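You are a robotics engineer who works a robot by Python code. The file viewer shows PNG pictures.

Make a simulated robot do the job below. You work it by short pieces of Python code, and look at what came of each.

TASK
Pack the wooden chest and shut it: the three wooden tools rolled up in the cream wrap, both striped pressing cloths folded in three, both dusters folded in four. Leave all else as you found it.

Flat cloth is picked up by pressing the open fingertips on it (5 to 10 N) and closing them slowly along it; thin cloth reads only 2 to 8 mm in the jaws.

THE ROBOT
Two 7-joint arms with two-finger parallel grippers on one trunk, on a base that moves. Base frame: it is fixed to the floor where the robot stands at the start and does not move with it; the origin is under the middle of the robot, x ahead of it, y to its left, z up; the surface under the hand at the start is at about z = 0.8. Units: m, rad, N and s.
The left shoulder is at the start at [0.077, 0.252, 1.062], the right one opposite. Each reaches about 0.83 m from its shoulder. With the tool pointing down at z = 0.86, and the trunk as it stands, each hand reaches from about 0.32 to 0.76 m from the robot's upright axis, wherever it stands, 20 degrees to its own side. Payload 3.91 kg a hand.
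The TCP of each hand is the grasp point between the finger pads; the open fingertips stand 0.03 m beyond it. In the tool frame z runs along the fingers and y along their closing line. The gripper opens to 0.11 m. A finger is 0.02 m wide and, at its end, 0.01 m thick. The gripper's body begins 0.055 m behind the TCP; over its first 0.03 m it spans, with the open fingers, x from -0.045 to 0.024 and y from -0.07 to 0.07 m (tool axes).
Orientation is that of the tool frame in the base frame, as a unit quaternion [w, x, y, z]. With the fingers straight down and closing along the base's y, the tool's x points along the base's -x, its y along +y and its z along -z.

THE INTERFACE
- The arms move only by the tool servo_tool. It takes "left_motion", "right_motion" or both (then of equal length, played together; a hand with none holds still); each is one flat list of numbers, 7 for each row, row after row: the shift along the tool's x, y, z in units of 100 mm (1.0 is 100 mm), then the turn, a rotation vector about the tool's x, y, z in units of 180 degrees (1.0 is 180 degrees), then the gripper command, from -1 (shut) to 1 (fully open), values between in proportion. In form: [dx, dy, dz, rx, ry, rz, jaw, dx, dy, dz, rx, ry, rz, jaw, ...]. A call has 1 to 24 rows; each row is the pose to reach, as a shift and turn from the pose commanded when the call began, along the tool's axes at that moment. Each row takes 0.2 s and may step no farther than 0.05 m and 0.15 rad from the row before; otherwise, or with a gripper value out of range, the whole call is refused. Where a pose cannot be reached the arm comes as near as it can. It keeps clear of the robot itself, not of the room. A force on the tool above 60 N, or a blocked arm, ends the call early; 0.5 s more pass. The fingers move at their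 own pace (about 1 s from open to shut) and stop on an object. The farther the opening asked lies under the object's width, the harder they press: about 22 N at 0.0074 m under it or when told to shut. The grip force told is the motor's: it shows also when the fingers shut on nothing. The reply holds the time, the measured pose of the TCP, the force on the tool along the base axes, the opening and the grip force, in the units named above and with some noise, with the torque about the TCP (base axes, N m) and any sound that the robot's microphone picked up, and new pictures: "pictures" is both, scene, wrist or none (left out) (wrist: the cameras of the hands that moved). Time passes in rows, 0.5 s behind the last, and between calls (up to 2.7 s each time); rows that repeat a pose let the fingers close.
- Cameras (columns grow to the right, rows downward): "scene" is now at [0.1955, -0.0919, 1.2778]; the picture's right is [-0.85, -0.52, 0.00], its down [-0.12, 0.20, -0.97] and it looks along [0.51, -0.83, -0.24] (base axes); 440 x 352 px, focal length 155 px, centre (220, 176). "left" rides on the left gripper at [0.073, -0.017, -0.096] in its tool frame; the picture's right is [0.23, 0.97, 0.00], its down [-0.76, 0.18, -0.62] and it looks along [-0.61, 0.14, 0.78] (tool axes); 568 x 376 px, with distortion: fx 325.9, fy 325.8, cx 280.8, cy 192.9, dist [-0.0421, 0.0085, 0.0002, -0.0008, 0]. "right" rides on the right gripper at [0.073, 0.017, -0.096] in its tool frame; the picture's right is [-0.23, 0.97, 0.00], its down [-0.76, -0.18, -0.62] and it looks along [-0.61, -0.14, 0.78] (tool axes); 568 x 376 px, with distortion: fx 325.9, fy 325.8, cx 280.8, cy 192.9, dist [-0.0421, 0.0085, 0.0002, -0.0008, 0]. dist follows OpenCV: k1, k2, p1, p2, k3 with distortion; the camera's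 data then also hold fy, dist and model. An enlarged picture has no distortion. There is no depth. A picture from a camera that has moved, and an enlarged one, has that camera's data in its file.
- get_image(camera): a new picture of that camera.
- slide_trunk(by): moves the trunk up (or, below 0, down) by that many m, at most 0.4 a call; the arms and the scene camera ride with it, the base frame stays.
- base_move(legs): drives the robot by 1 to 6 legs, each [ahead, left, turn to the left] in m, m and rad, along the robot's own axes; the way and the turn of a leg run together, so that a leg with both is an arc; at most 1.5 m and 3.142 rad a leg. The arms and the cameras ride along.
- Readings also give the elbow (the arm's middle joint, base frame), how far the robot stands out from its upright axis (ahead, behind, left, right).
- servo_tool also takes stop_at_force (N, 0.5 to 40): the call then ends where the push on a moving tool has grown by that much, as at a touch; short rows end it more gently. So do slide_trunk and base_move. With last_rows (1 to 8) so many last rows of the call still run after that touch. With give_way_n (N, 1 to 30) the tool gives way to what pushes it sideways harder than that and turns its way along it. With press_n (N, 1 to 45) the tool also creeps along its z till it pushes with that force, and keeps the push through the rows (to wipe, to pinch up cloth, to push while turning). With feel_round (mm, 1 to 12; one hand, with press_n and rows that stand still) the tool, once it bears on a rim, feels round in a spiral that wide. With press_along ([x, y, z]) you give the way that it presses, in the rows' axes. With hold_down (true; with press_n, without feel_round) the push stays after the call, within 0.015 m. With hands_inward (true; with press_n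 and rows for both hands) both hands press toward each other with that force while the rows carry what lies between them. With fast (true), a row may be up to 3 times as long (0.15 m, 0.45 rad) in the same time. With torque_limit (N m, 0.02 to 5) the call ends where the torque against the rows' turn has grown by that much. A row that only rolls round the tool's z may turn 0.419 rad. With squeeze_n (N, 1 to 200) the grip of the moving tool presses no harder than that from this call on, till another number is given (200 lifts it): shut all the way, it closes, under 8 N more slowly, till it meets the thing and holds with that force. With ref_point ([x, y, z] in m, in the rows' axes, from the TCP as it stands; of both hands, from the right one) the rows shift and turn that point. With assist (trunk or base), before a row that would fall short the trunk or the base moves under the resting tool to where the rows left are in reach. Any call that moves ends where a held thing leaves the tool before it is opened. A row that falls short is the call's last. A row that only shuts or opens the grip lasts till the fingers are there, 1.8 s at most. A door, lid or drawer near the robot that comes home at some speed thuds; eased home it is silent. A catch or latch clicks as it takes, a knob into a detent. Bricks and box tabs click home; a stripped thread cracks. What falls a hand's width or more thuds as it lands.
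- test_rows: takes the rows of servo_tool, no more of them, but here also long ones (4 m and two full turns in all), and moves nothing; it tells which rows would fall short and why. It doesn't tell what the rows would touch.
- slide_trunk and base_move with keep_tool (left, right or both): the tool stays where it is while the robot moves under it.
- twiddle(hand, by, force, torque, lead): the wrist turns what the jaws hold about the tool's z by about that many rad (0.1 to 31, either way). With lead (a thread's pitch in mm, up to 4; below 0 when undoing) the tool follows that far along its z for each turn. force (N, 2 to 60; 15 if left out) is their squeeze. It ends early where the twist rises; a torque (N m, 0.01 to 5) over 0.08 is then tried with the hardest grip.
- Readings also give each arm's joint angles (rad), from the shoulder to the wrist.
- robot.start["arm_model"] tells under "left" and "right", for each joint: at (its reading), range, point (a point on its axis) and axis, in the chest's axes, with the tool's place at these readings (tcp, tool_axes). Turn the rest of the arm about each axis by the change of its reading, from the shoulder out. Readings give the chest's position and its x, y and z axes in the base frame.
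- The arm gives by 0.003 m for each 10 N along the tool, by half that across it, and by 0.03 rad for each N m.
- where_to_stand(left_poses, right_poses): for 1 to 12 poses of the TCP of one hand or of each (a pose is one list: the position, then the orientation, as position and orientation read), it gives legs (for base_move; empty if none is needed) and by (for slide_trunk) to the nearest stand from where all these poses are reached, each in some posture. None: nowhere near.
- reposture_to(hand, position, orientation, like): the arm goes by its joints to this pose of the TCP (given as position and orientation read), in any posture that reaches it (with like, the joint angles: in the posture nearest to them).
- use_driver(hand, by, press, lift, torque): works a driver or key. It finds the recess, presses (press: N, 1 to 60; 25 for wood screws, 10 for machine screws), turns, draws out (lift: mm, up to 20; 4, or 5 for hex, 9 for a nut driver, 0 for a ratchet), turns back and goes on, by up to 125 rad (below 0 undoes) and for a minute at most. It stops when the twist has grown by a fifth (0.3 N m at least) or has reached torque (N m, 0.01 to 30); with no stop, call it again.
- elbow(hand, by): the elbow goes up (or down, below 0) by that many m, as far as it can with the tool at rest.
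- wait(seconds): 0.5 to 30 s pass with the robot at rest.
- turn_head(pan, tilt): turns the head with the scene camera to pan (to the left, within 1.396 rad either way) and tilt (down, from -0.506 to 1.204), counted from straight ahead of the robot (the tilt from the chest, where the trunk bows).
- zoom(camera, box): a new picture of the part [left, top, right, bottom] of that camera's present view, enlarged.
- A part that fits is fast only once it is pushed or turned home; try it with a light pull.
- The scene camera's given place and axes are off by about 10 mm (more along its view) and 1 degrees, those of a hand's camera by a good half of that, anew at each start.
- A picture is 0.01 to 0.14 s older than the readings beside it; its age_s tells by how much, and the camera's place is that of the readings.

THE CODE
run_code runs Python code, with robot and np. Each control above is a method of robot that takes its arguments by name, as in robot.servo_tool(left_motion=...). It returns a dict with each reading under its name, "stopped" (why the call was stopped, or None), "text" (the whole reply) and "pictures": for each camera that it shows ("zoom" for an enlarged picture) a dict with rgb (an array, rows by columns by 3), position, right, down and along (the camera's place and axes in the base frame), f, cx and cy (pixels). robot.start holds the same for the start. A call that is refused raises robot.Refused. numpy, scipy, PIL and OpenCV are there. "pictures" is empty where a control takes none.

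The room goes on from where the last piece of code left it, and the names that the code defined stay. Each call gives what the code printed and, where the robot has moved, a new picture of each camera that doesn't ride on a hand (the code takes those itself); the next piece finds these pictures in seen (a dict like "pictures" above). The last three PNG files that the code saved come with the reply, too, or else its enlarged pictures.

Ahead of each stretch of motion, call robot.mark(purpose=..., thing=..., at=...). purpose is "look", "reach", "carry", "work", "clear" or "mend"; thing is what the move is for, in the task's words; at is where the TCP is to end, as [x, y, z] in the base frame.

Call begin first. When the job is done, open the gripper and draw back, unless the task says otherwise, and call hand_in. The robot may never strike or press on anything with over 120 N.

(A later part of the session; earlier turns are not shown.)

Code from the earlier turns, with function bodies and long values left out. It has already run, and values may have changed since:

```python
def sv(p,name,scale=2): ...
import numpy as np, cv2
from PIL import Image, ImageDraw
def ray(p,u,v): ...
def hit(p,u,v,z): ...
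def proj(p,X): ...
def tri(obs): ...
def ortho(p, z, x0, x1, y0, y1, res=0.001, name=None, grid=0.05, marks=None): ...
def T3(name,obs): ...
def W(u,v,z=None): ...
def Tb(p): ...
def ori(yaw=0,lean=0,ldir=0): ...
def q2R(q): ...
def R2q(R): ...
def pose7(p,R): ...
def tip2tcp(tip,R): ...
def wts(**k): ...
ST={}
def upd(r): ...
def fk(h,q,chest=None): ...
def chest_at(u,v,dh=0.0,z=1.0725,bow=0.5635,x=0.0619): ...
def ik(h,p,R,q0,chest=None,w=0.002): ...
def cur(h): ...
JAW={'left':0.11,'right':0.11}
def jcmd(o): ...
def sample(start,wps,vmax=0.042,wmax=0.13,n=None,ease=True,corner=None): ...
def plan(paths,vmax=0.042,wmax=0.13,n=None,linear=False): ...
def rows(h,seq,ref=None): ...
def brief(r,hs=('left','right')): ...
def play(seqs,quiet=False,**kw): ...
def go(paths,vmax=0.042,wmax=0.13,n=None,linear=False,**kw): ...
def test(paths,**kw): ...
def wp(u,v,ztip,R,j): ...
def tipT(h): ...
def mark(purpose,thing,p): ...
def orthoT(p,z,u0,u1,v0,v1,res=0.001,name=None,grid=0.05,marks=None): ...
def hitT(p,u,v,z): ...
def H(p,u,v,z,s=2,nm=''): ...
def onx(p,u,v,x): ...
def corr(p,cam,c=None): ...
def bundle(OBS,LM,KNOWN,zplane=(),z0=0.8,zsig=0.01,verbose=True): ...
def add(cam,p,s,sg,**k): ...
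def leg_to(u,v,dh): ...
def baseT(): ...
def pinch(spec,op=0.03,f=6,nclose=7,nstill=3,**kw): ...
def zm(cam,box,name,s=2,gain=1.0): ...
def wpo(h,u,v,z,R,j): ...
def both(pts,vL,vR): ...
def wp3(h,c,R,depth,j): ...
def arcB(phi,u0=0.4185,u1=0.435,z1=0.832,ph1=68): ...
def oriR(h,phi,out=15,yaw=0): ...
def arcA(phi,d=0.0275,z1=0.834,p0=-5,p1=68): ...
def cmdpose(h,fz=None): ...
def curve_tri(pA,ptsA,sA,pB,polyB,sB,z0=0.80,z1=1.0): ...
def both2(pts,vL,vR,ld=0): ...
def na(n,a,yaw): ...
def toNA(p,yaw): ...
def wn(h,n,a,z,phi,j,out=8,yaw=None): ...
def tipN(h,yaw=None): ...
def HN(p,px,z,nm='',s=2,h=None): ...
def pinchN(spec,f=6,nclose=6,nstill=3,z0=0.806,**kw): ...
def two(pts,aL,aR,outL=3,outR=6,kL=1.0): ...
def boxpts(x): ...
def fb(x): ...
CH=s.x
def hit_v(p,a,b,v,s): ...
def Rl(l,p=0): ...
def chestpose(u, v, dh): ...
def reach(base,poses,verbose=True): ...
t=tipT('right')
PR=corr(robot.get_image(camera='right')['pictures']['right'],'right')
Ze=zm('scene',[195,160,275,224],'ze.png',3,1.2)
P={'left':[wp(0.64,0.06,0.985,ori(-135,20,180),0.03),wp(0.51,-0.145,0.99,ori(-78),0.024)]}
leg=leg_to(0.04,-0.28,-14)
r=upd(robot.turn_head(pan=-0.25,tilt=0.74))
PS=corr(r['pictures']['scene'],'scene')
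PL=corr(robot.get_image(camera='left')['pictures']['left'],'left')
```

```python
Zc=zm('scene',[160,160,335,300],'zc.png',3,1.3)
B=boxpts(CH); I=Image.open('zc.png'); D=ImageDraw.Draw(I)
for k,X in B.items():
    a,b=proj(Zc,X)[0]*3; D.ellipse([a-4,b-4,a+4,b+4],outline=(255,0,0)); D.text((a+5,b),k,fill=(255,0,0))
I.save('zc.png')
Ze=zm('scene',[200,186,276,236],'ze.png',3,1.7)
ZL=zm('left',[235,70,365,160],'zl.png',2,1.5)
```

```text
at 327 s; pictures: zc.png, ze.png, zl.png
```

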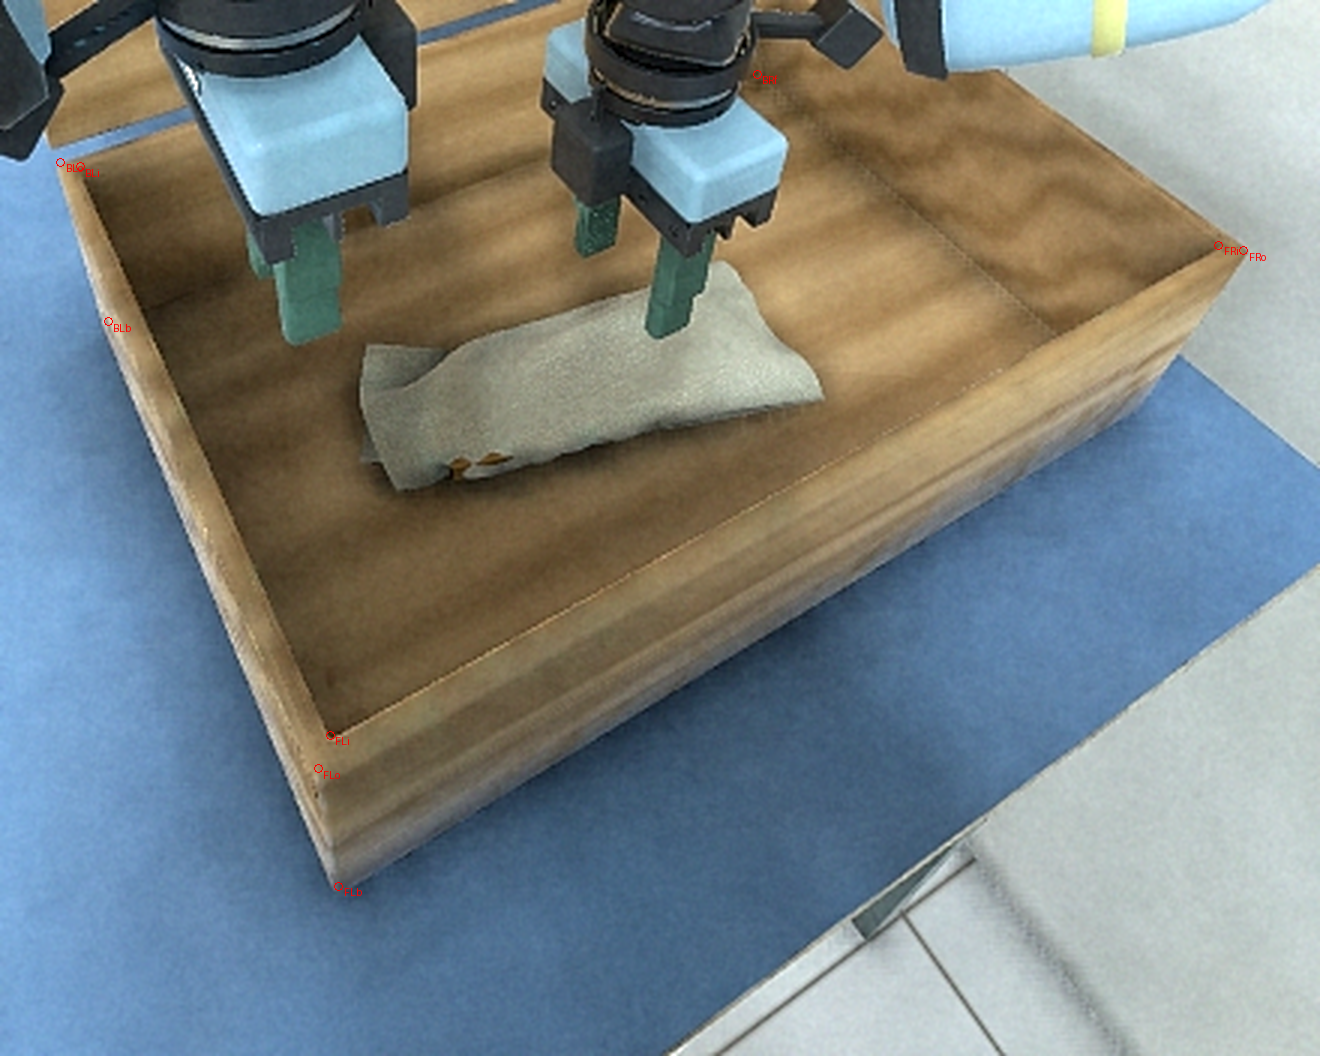

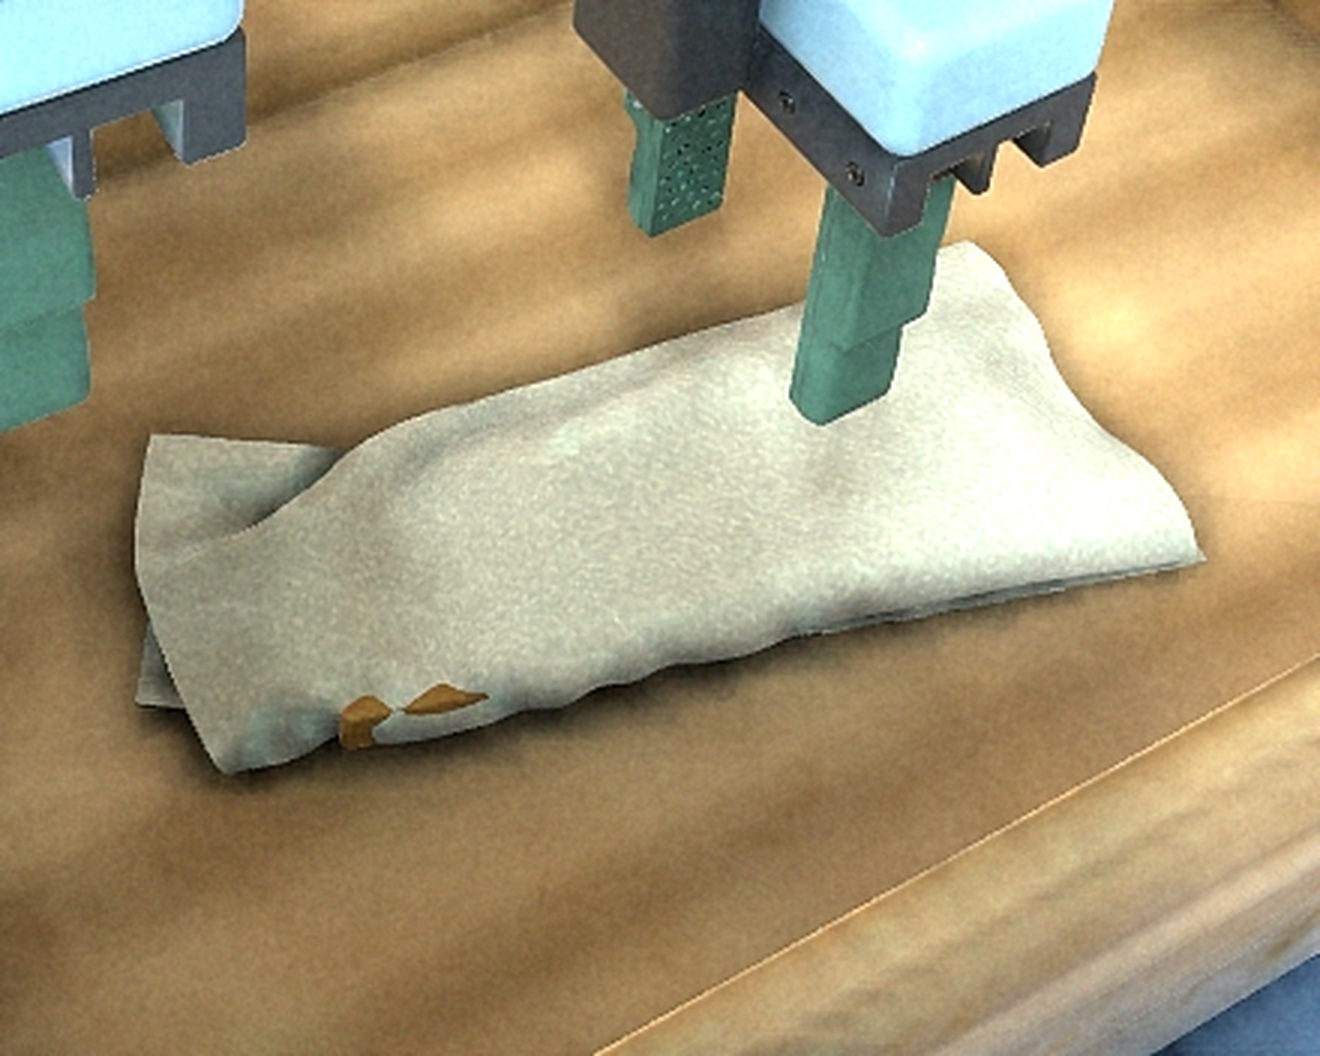

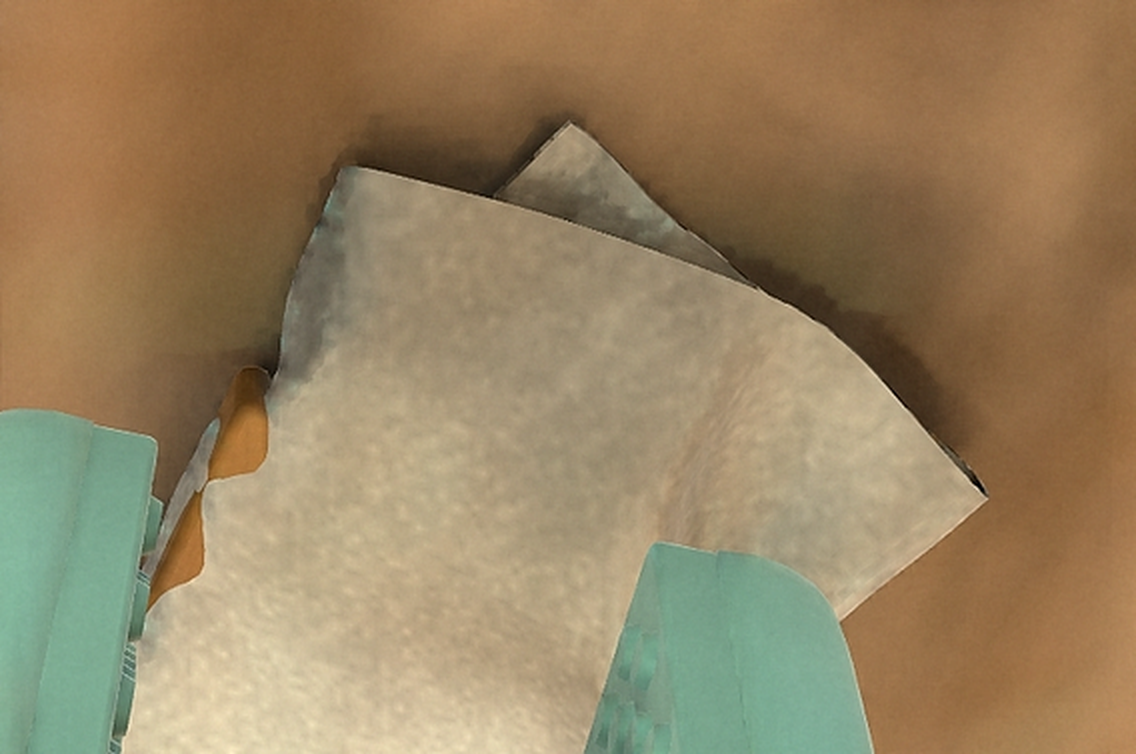

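```python
for nm,a,b in [('top near fold',(227,773),(352,167)),('inner fold',(136,703),(570,122)),('far corner',(151,435),(987,495)),('orange tip',(345,712),(252,385)),('top edge mid',(135,545),(830,328))]:
    X,e=tri([(Ze,a[0]/3,a[1]/3),(ZL,b[0]/2,b[1]/2)]); print(nm,Tb(X).round(4),np.round(e,4))
for nm,px,z in [('R corner',(1204,561),0.811),('edge',(1000,597),0.811),('edge',(810,636),0.811),('bulge',(1170,500),0.825),('far R',(968,241),0.818)]: H(Ze,px[0],px[1],z,3,nm)
for nm,px,z in [('front floor',(268,100),0.809),('front floor',(303,500),0.809),('back floor',(925,125),0.809),('back floor',(750,480),0.809),('left rim in',(700,30),0.928),('left rim in',(1100,122),0.928)]: H(PL,px[0],px[1],z,2,nm)
```

```text
top near fold [ 0.5101 -0.4584  0.8101] [0.0012 0.0012]
inner fold [ 0.5332 -0.4476  0.8125] [0.0011 0.0011]
far corner [ 0.5916 -0.4787  0.8205] [0.0006 0.0006]
orange tip [ 0.5032 -0.4822  0.8241] [0.0028 0.0028]
top edge mid [ 0.568  -0.4636  0.8166] [0.0008 0.0008]
R corner [ 0.4554 -0.6837  0.811 ]
edge [ 0.4693 -0.6355  0.811 ]
edge [ 0.4807 -0.5909  0.811 ]
bulge [ 0.4659 -0.6785  0.825 ]
far R [ 0.5543 -0.69    0.818 ]
front floor [ 0.3798 -0.445   0.809 ]
front floor [ 0.382  -0.7152  0.809 ]
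back floor [ 0.6747 -0.3979  0.809 ]
back floor [ 0.6807 -0.6354  0.809 ]
left rim in [ 0.5351 -0.3664  0.928 ]
left rim in [ 0.6533 -0.3651  0.928 ]
at 327 s; pictures: none, as the robot has not moved
```

```python
RLc=oriR('left',0,-4,-5); RRc=oriR('right',0,2,-12)
P={'left':[wp(0.512,-0.455,0.92,RLc,0.024),wp(0.514,-0.464,0.84,RLc,0.024)],'right':[wp(0.49,-0.66,0.885,RRc,0.03),wp(0.474,-0.669,0.85,RRc,0.024)]}
r=go(P,vmax=0.03)
ZL=zm('left',[170,20,470,290],'zl.png',2,1.3)
ZR=zm('right',[100,20,400,290],'zr.png',2,1.2)
```

```text
t=329.0 
 left T[ 0.5138 -0.4659  0.8702] z^[ 0.    0.07 -1.  ] open 0.0241 grip 0.1 F[ 0.  -0.1  0.8] q[ 1.72 -0.08 -1.57  1.12  1.32 -1.55 -0.2 ] elbowT[ 0.45 -0.18  1.09]
 right T[ 0.4739 -0.6704  0.8803] z^[ 0.01  0.03 -1.  ] open 0.0236 grip 0.1 F[-0.2 -0.1 -0.6] q[ 2.05  0.81 -2.    1.67  1.61 -1.17 -0.78] elbowT[ 0.22 -0.81  1.18]
  > left joints allow a turn about the tool's z of: [2.793, -3.316]
  > right joints allow a turn about the tool's z of: [3.84, -2.094]
 rows 6 err 0.0005
at 329 s; pictures: scene, zl.png, zr.png
```

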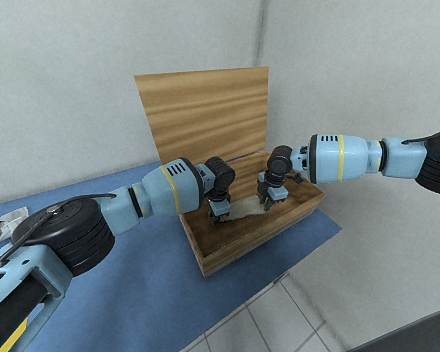

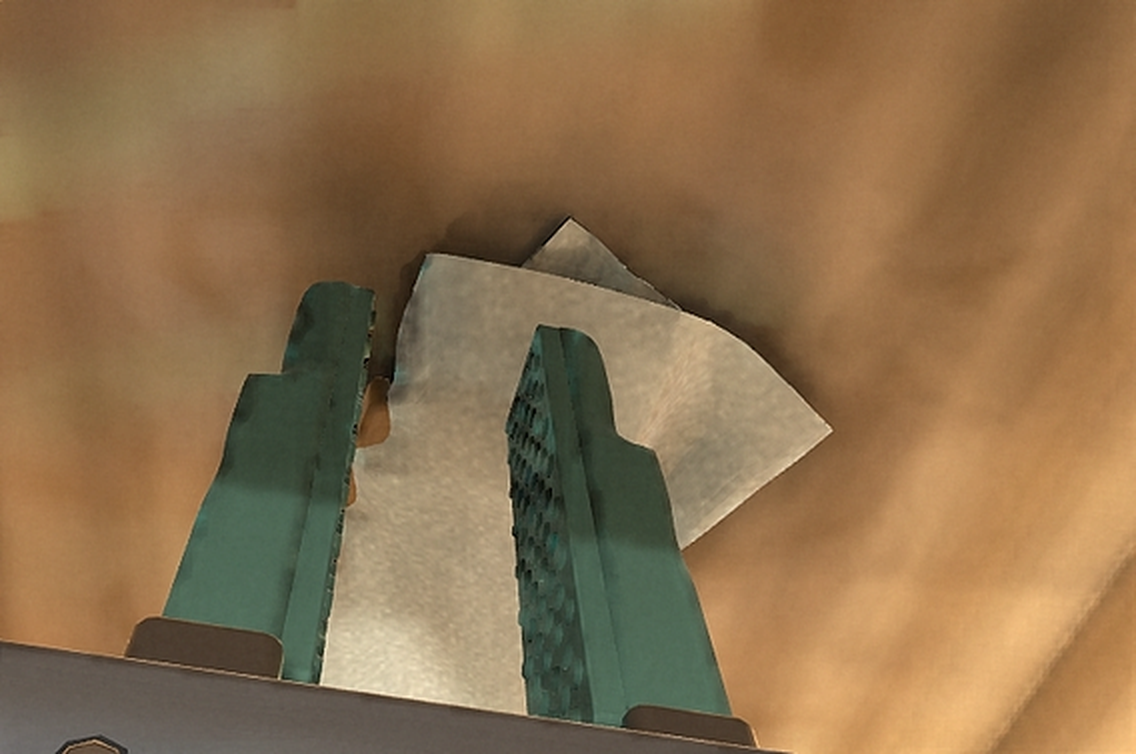

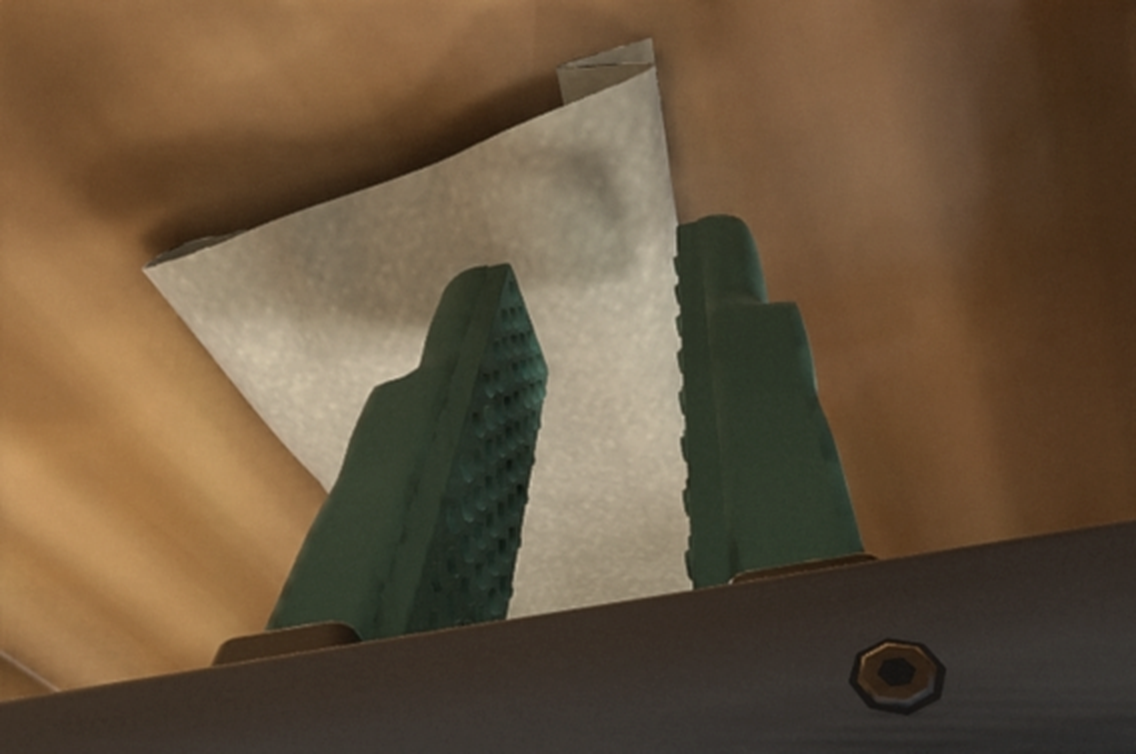

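```python
for nm,px,z in [('corner',(428,254),0.813),('fold',(395,350),0.818),('orange tip',(378,380),0.823),('side edge',(560,275),0.818)]: H(ZL,px[0],px[1],z,2,nm)
for nm,px,z in [('corner low',(653,40),0.815),('corner top',(656,68),0.824),('near',(678,225),0.822),('pleat',(557,68),0.817),('side',(450,155),0.83)]: H(ZR,px[0],px[1],z,2,nm)
```

```text
corner [ 0.5104 -0.457   0.813 ]
fold [ 0.5064 -0.4743  0.818 ]
orange tip [ 0.5038 -0.4783  0.823 ]
side edge [ 0.534  -0.4559  0.818 ]
corner low [ 0.4574 -0.6927  0.815 ]
corner top [ 0.4577 -0.691   0.824 ]
near [ 0.4652 -0.6654  0.822 ]
pleat [ 0.473  -0.6959  0.817 ]
side [ 0.4918 -0.6944  0.83  ]
at 329 s; pictures: none, as the robot has not moved
```

```python
def pinchG(spec,f=6,nclose=6,nstill=3,**kw):
    """spec: hand -> (u,v,R,op,(du,dv)) told table frame"""
    seq={}
    for h,(u,v,R,op,sh) in spec.items():
        z=tipT(h)[2]
        s=[wp(u,v,z,R,op)]*nstill
        for i in range(1,nclose+1):
            k=i/nclose; s.append(wp(u+sh[0]*k,v+sh[1]*k,z,R,op*(1-k)))
        s.append(s[-1]); seq[h]=s
    return play(seq,press_n=f,**kw)
r=go({'left':[wp(0.516,-0.463,0.819,RLc,0.024)],'right':[wp(0.472,-0.678,0.823,RRc,0.026)]},vmax=0.01,quiet=True)
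print(ST['left_ft_force'],ST['right_ft_force'])
r=pinchG({'left':(0.516,-0.463,RLc,0.024,(-0.009,0.001)),'right':(0.472,-0.678,RRc,0.026,(-0.006,0.001))},f=5.5)
print(tipT('left'),tipT('right'))
ZL=zm('left',[170,20,470,290],'zl.png',2,1.3)
ZR=zm('right',[100,20,400,290],'zr.png',2,1.2)
```

```text
[0.0, 1.3, 13.5] [0.0, 0.1, -0.5]
t=333.5 
 left T[ 0.5062 -0.4636  0.8477] z^[-0.    0.08 -1.  ] open 0.0019 grip 9.4 F[0.  0.3 1.8] q[ 1.68 -0.08 -1.58  1.12  1.3  -1.53 -0.19] elbowT[ 0.45 -0.18  1.08]
 right T[ 0.468  -0.6773  0.8455] z^[ 0.01  0.04 -1.  ] open 0.0072 grip 9.5 F[ 3.3 -0.5  5.1] q[ 1.97  0.82 -2.    1.65  1.57 -1.11 -0.79] elbowT[ 0.22 -0.81  1.16]
  > left joints allow a turn about the tool's z of: [2.793, -3.316]
  > right joints allow a turn about the tool's z of: [3.665, -2.094]
 rows 10 err 0.0082
[ 0.5061768  -0.46122078  0.81779085] [ 0.46839478 -0.6761639   0.81552652]
at 334 s; pictures: scene, zl.png, zr.png
```

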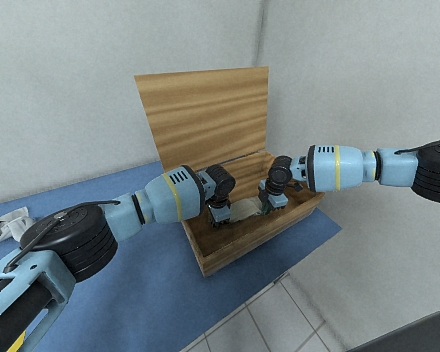

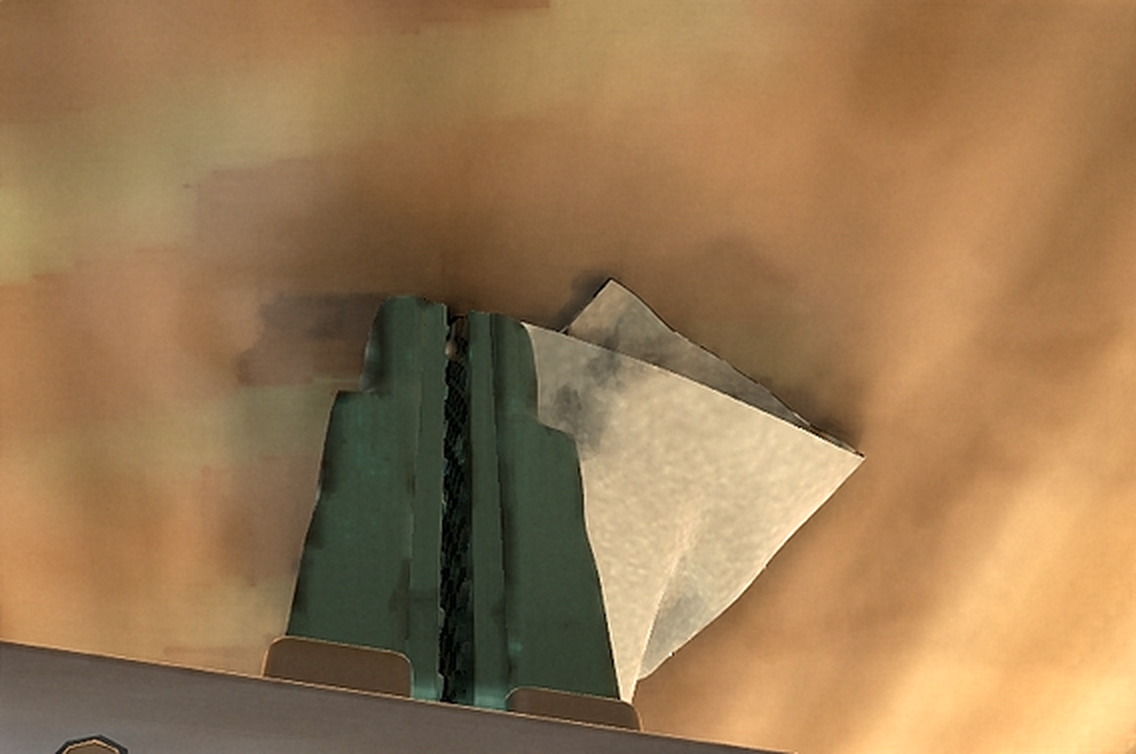

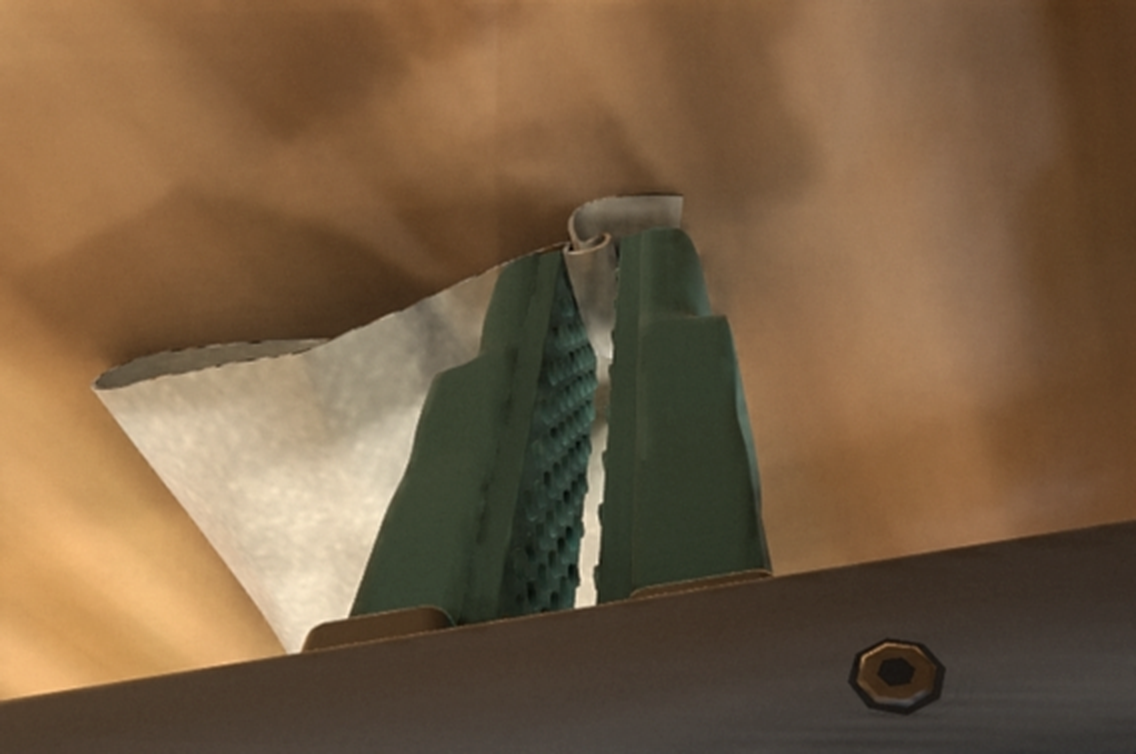

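```python
RL2=oriR('left',0,-2,0); RR2=oriR('right',0,2,0)
P={'left':[wp(0.508,-0.461,0.84,RLc,0),wp(0.535,-0.462,0.875,RL2,0),wp(0.575,-0.462,0.895,RL2,0)],'right':[wp(0.475,-0.676,0.845,RRc,0),wp(0.515,-0.676,0.89,RR2,0),wp(0.57,-0.676,0.915,RR2,0)]}
r=go(P,vmax=0.014)
PL=corr(robot.get_image(camera='left')['pictures']['left'],'left'); sv(PL,'l.png',2)
PR=corr(robot.get_image(camera='right')['pictures']['right'],'right'); sv(PR,'r.png',2)
Ze=zm('scene',[185,165,290,245],'ze.png',3,1.5)
```

```text
t=336.8 
 left T[ 0.5763 -0.4628  0.9242] z^[ 0.    0.03 -1.  ] open 0.0017 grip 9.7 F[ 0.  -0.2  0.3] q[ 1.79 -0.1  -1.46  0.92  1.35 -1.6  -0.31] elbowT[ 0.45 -0.19  1.12]
 right T[ 0.5683 -0.677   0.9412] z^[-0.01  0.03 -1.  ] open 0.0070 grip 8.6 F[-0.3 -0.4 -0.3] q[ 2.05  0.58 -1.87  1.22  1.76 -1.35 -1.22] elbowT[ 0.28 -0.76  1.19]
  > left joints allow a turn about the tool's z of: [2.618, -3.316]
  > right joints allow a turn about the tool's z of: [4.363, -1.745]
 rows 11 err 0.0041
at 337 s; pictures: scene, l.png, r.png, ze.png
```

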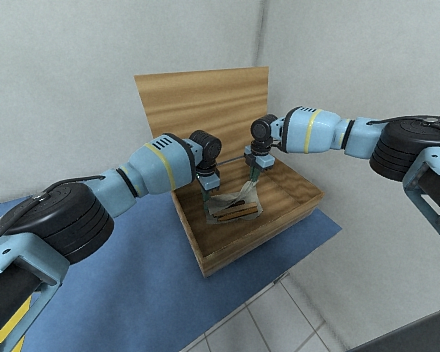

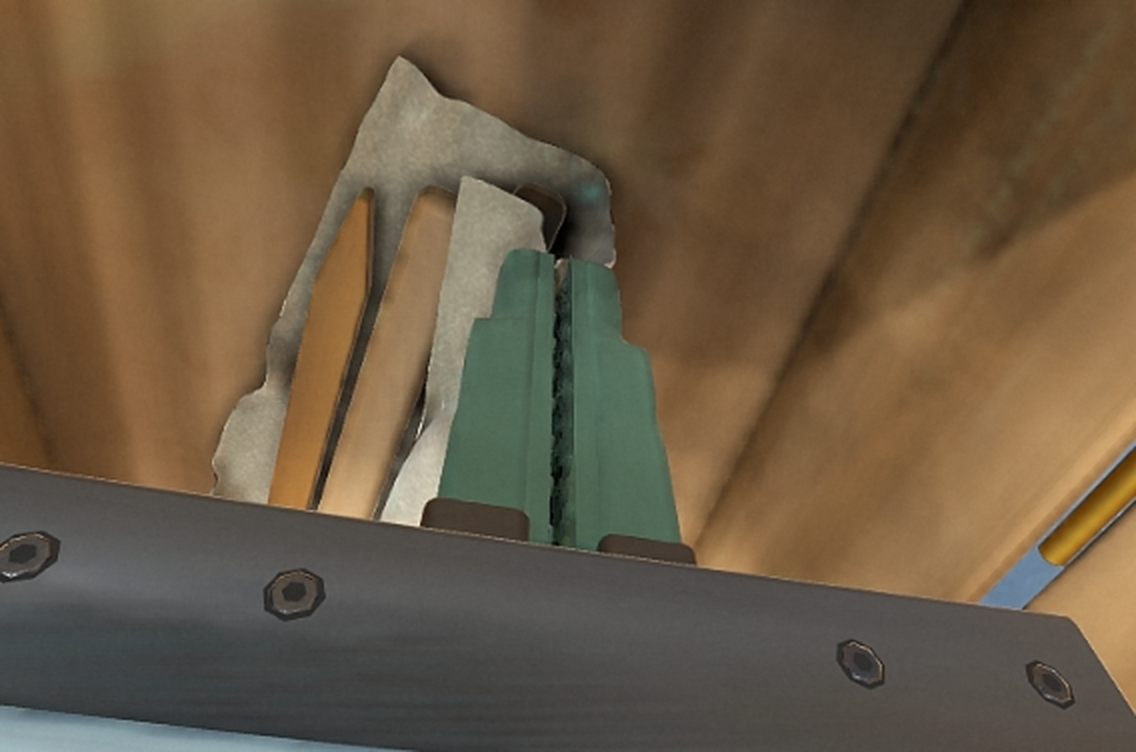

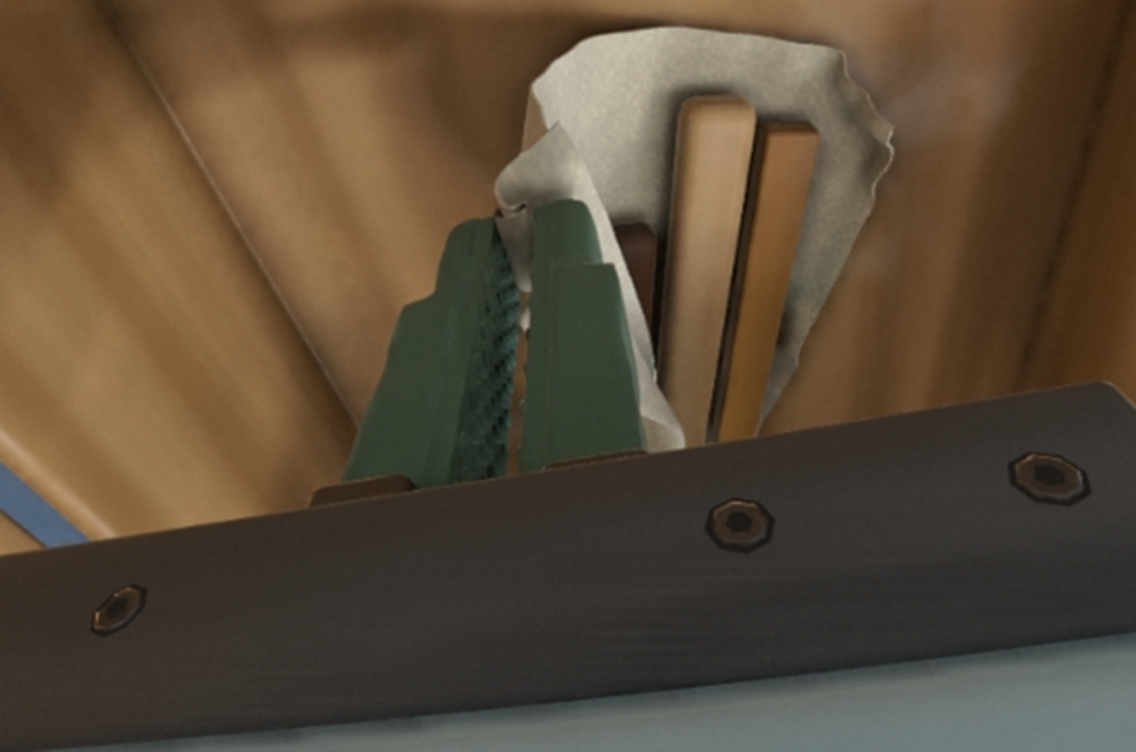

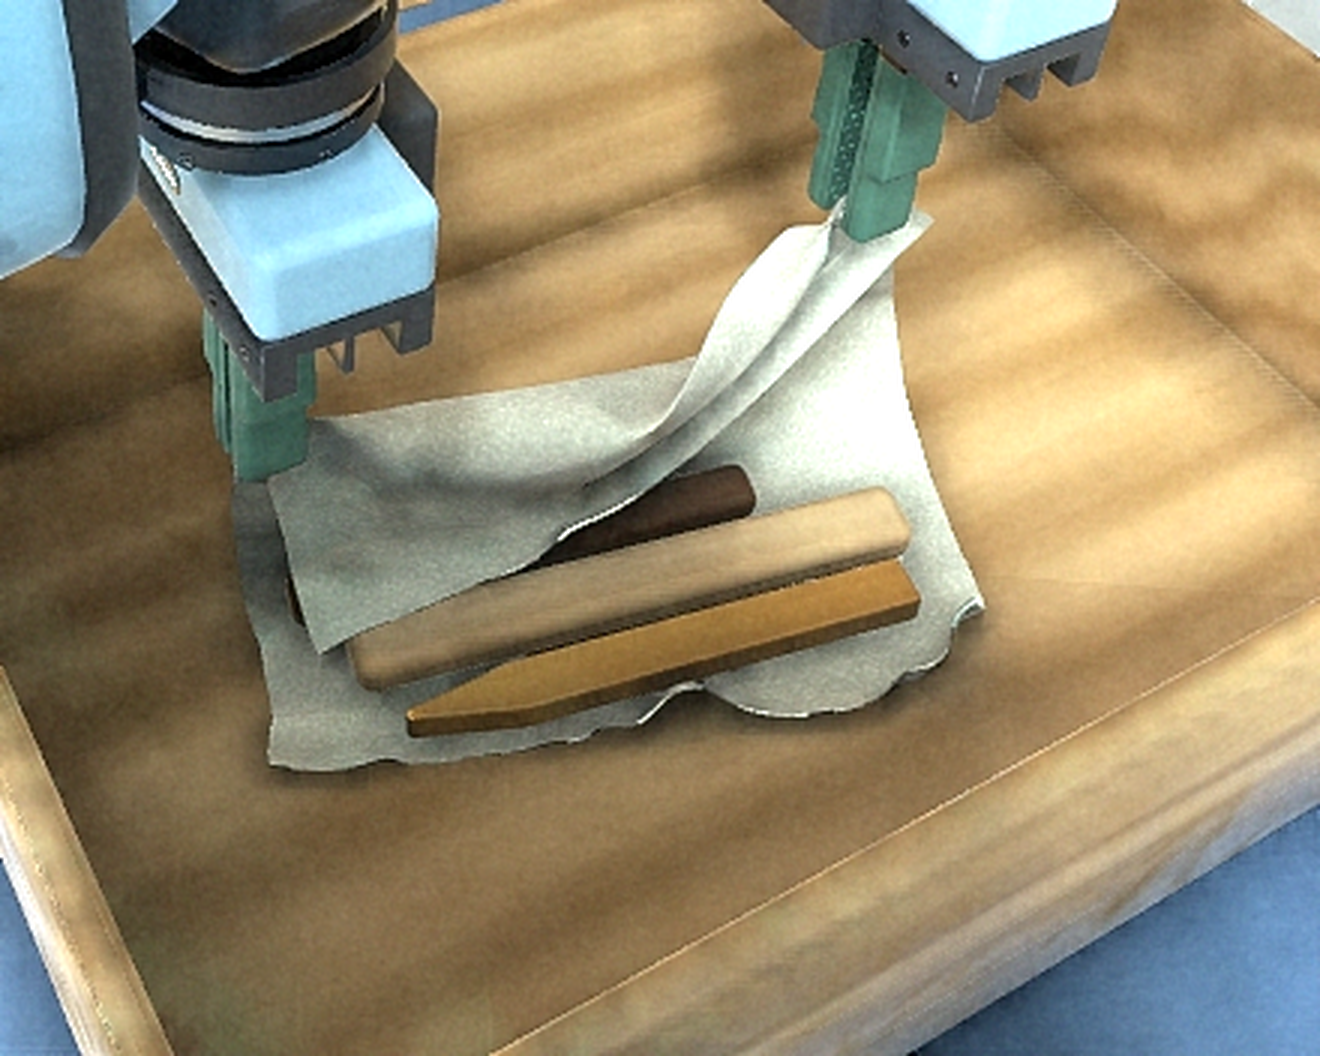

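```python
for nm,px,z in [('NL',(400,57),0.812),('edge',(335,190),0.812),('edge',(268,365),0.815),('edge',(213,470),0.812),('orange tip',(367,190),0.82),('pale L',(435,190),0.825),('dark L',(545,190),0.823)]: H(PL,px[0],px[1],z,2,nm)
for nm,px,z in [('NR',(843,52),0.817),('edge',(893,140),0.82),('edge',(800,350),0.817),('orange R',(790,125),0.825),('pale R',(718,100),0.83),('dark R',(635,228),0.828)]: H(PR,px[0],px[1],z,2,nm)
RLb=oriR('left',30,-12,0); RRb=oriR('right',30,2,0)
P={'left':[wp(0.62,-0.463,0.878,oriR('left',20,-9,0),0),wp(0.65,-0.464,0.85,RLb,0),wp(0.656,-0.464,0.832,RLb,0),wp(0.655,-0.464,0.825,RLb,0)],
   'right':[wp(0.625,-0.68,0.89,oriR('right',20,2,0),0),wp(0.658,-0.684,0.855,RRb,0),wp(0.657,-0.686,0.836,RRb,0),wp(0.643,-0.686,0.831,RRb,0)]}
test(P,vmax=0.016)
```

```text
NL [ 0.5254 -0.4389  0.812 ]
edge [ 0.508  -0.4837  0.812 ]
edge [ 0.4851 -0.5582  0.815 ]
edge [ 0.4576 -0.6247  0.812 ]
orange tip [ 0.5199 -0.4781  0.82  ]
pale L [ 0.5414 -0.4715  0.825 ]
dark L [ 0.5744 -0.4648  0.823 ]
NR [ 0.4739 -0.6724  0.817 ]
edge [ 0.4575 -0.6422  0.82  ]
edge [ 0.4865 -0.5576  0.817 ]
orange R [ 0.4924 -0.6566  0.825 ]
pale R [ 0.515  -0.6709  0.83  ]
dark R [ 0.5456 -0.6339  0.828 ]
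N 9 left hand would fall short: row 8, 9 (row 8: the arm would meet the robot's body; short by 0.005 m and 0.0 rad; the last pose is in reach with the trunk moved by -0.1 m; with assist the robot looks for a place from which the rows are in reach)
at 337 s; pictures: scene
```

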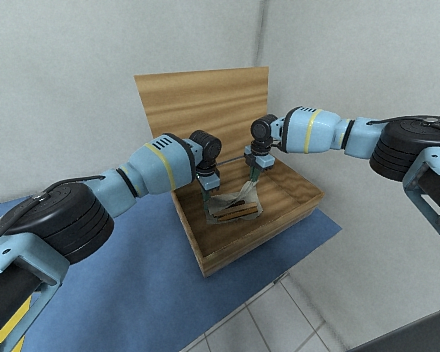

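```python
RLb=oriR('left',22,-10,0); RRb=oriR('right',30,2,0)
P={'left':[wp(0.615,-0.463,0.878,oriR('left',15,-8,0),0),wp(0.642,-0.464,0.855,RLb,0),wp(0.648,-0.464,0.834,RLb,0)],
   'right':[wp(0.62,-0.68,0.89,oriR('right',20,2,0),0),wp(0.652,-0.686,0.86,RRb,0),wp(0.662,-0.688,0.832,RRb,0)]}
t=test(P,vmax=0.016)
if 'every row' in t['text']:
    r=go(P,vmax=0.016)
PL=corr(robot.get_image(camera='left')['pictures']['left'],'left'); sv(PL,'l.png',2)
PR=corr(robot.get_image(camera='right')['pictures']['right'],'right'); sv(PR,'r.png',2)
Ze=zm('scene',[185,165,290,245],'ze.png',3,1.5)
```

```text
N 8 every row is in reach
t=339.9 
 left T[ 0.6355 -0.4695  0.8613] z^[ 0.37  0.18 -0.91] open 0.0019 grip 9.6 F[-0.2 -0.7  0.7] q[ 1.73 -0.3  -1.67  0.57  1.04 -1.39 -0.32] elbowT[ 0.41 -0.24  1.1 ]
 right T[ 0.6476 -0.6883  0.8574] z^[ 0.5   0.03 -0.87] open 0.0068 grip 9.4 F[-0.5  0.1 -0.2] q[ 1.86  0.59 -1.89  1.17  1.42 -0.7  -1.11] elbowT[ 0.27 -0.76  1.14]
  > left joints allow a turn about the tool's z of: [0.175, 0.0]
  > right joints allow a turn about the tool's z of: [4.189, -1.745]
 rows 8 err 0.0015
at 340 s; pictures: scene, l.png, r.png, ze.png
```

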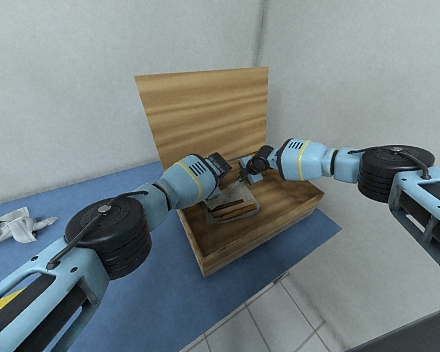

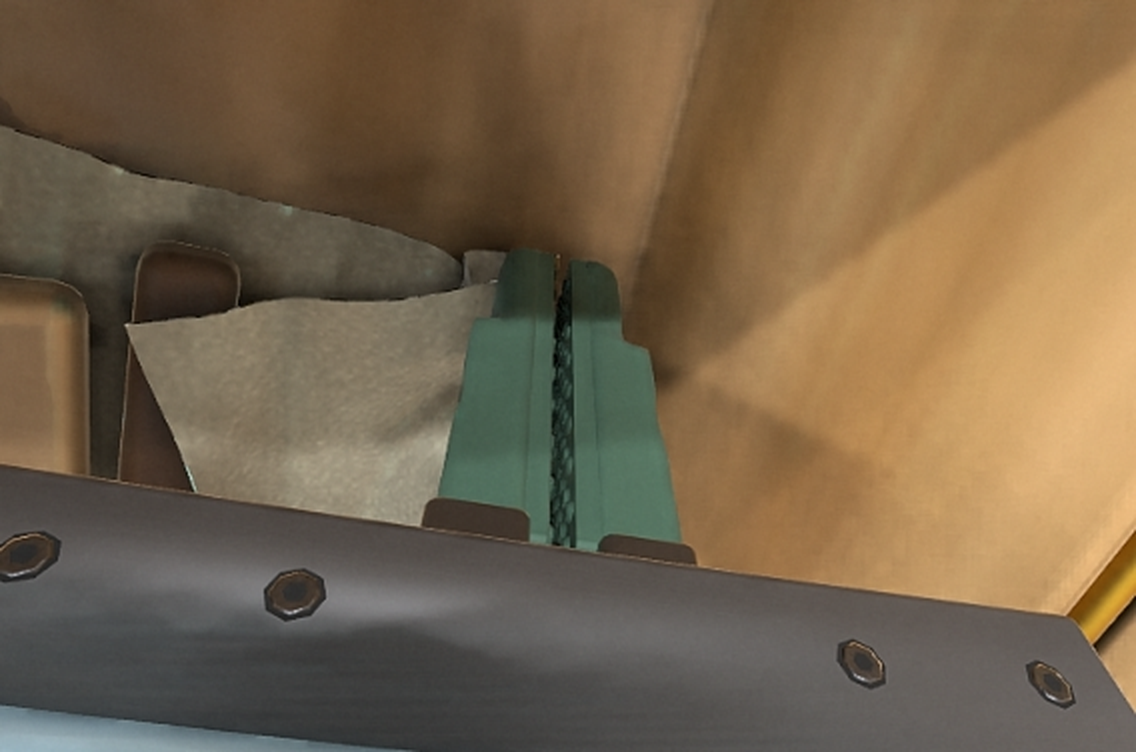

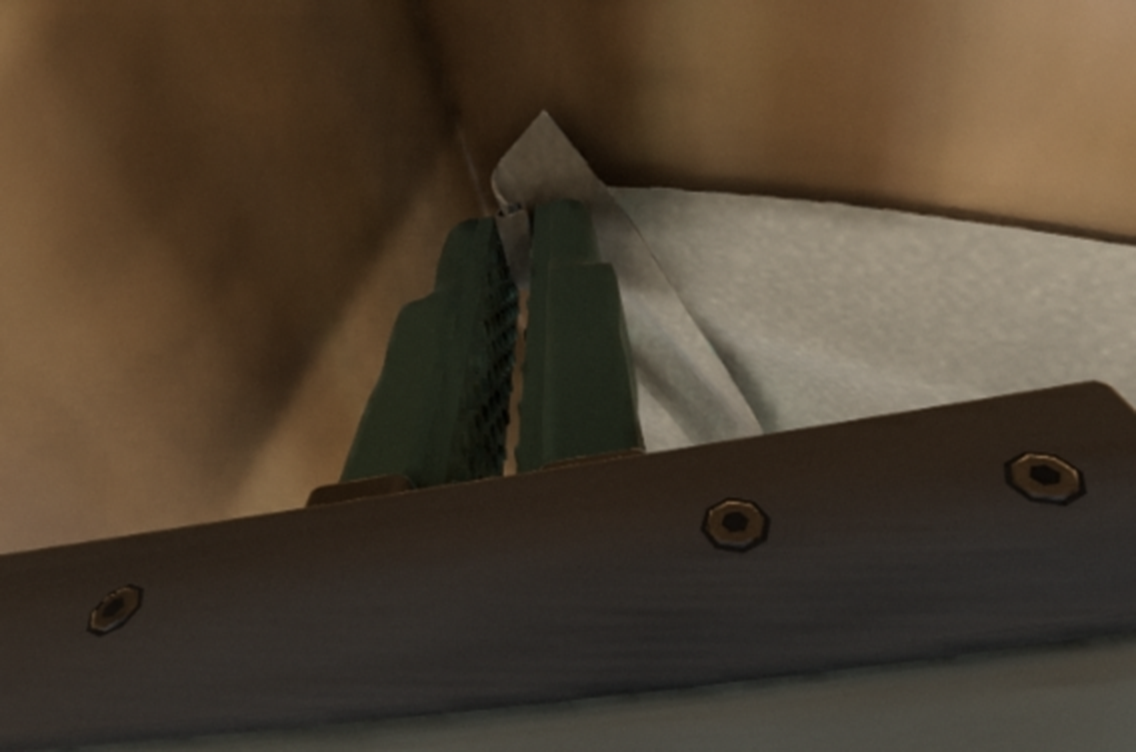

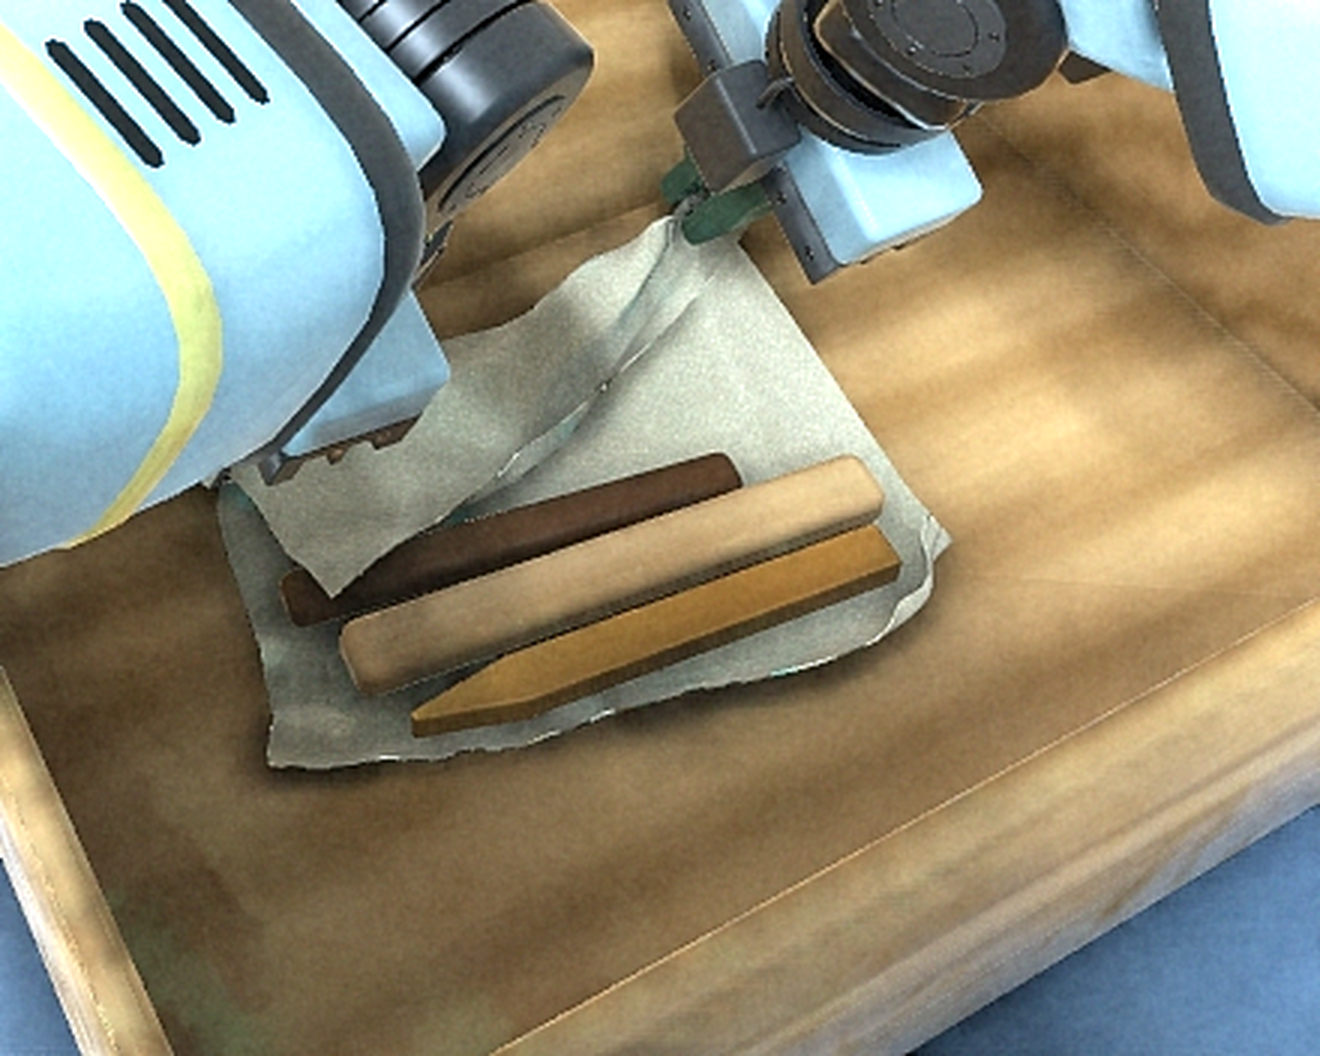

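```python
def RLs(l,o=0): return oriR('left',l,o,0)
def RRs(l,o=2): return oriR('right',l,o,0)
P1={'left':[wp(0.625,-0.464,0.88,RLs(22,-8),0),wp(0.59,-0.464,0.96,RLs(25,-3),0),wp(0.57,-0.464,1.03,RLs(28,0),0)],
    'right':[wp(0.635,-0.686,0.89,RRs(28),0),wp(0.59,-0.684,0.985,RRs(26),0),wp(0.565,-0.682,1.06,RRs(28),0)]}
P2={'left':[wp(0.56,-0.45,1.13,RLs(35),0),wp(0.56,-0.25,1.15,RLs(38),0),wp(0.61,-0.035,1.06,RLs(38),0)],
    'right':[wp(0.56,-0.668,1.165,RRs(35),0),wp(0.56,-0.468,1.18,RRs(38,10),0),wp(0.61,-0.253,1.10,RRs(38,15),0)]}
P3={'left':[wp(0.61,-0.035,0.97,RLs(35),0),wp(0.45,-0.035,0.82,RLs(20),0)],'right':[wp(0.61,-0.253,1.0,RRs(35,15),0),wp(0.42,-0.253,0.82,RRs(20,10),0)]}
test({h:P1[h]+P2[h]+P3[h] for h in P1})
poses=[('right',(0.62,-0.22,0.805,oriR('right',0,6))),('right',(0.37,-0.22,0.805,oriR('right',0,6))),('left',(0.62,-0.06,0.805,oriR('left',0,3))),('left',(0.37,-0.06,0.805,oriR('left',0,3))),('left',(0.5,-0.46,0.815,oriR('left',0,0))),('right',(0.5,-0.59,0.815,oriR('right',0,5)))]
for b in [(0.04,-0.278,-14),(0.04,-0.26,-4)]:
    print(b); reach(b,poses)
```

```text
N 31 every row is in reach
(0.04, -0.278, -14)
right (0.62, -0.22) err 0.033 [ 1.66 -0.4  -1.57  0.56  1.38 -1.22 -0.85] elb [ 0.34 -0.45  1.09] sh [ 0.03 -0.54  1.18]
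right (0.37, -0.22) err 0.000 [ 1.92 -0.19 -2.    1.68  1.47 -1.05  0.09] elb [ 0.36 -0.52  1.15] sh [ 0.03 -0.54  1.18]
left (0.62, -0.06) err 0.000 [ 1.66  0.99 -1.59  1.59  1.43 -1.26 -0.7 ] elb [0.41 0.16 1.11] sh [ 0.15 -0.05  1.18]
left (0.37, -0.06) err 0.000 [ 1.54  1.34 -1.78  2.48  1.   -1.23 -0.08] elb [0.32 0.24 1.13] sh [ 0.15 -0.05  1.18]
left (0.5, -0.46) err 0.000 [ 1.7  -0.02 -1.63  1.23  1.33 -1.43 -0.05] elb [ 0.45 -0.16  1.09] sh [ 0.15 -0.05  1.18]
right (0.5, -0.59) err 0.000 [ 2.01  0.59 -2.08  1.57  1.69 -1.03 -0.9 ] elb [ 0.27 -0.76  1.18] sh [ 0.03 -0.54  1.18]
(0.04, -0.26, -4)
right (0.62, -0.22) err 0.000 [ 1.81 -0.24 -1.95  0.63  1.84 -1.17 -0.8 ] elb [ 0.39 -0.43  1.12] sh [ 0.08 -0.51  1.18]
right (0.37, -0.22) err 0.000 [ 1.91  0.04 -1.99  1.87  1.35 -1.08  0.25] elb [ 0.41 -0.52  1.15] sh [ 0.08 -0.51  1.18]
left (0.62, -0.06) err 0.000 [ 1.69  0.66 -1.58  1.38  1.42 -1.31 -0.76] elb [0.39 0.15 1.1 ] sh [ 0.11 -0.01  1.18]
left (0.37, -0.06) err 0.000 [ 1.61  1.03 -1.76  2.35  1.09 -1.31 -0.11] elb [0.31 0.24 1.1 ] sh [ 0.11 -0.01  1.18]
left (0.5, -0.46) err 0.000 [ 1.68 -0.36 -1.64  0.83  1.35 -1.42 -0.28] elb [ 0.39 -0.18  1.09] sh [ 0.11 -0.01  1.18]
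right (0.5, -0.59) err 0.000 [ 2.06  0.9  -2.14  1.75  1.62 -1.01 -0.84] elb [ 0.29 -0.77  1.18] sh [ 0.08 -0.51  1.18]
at 340 s; pictures: scene
```

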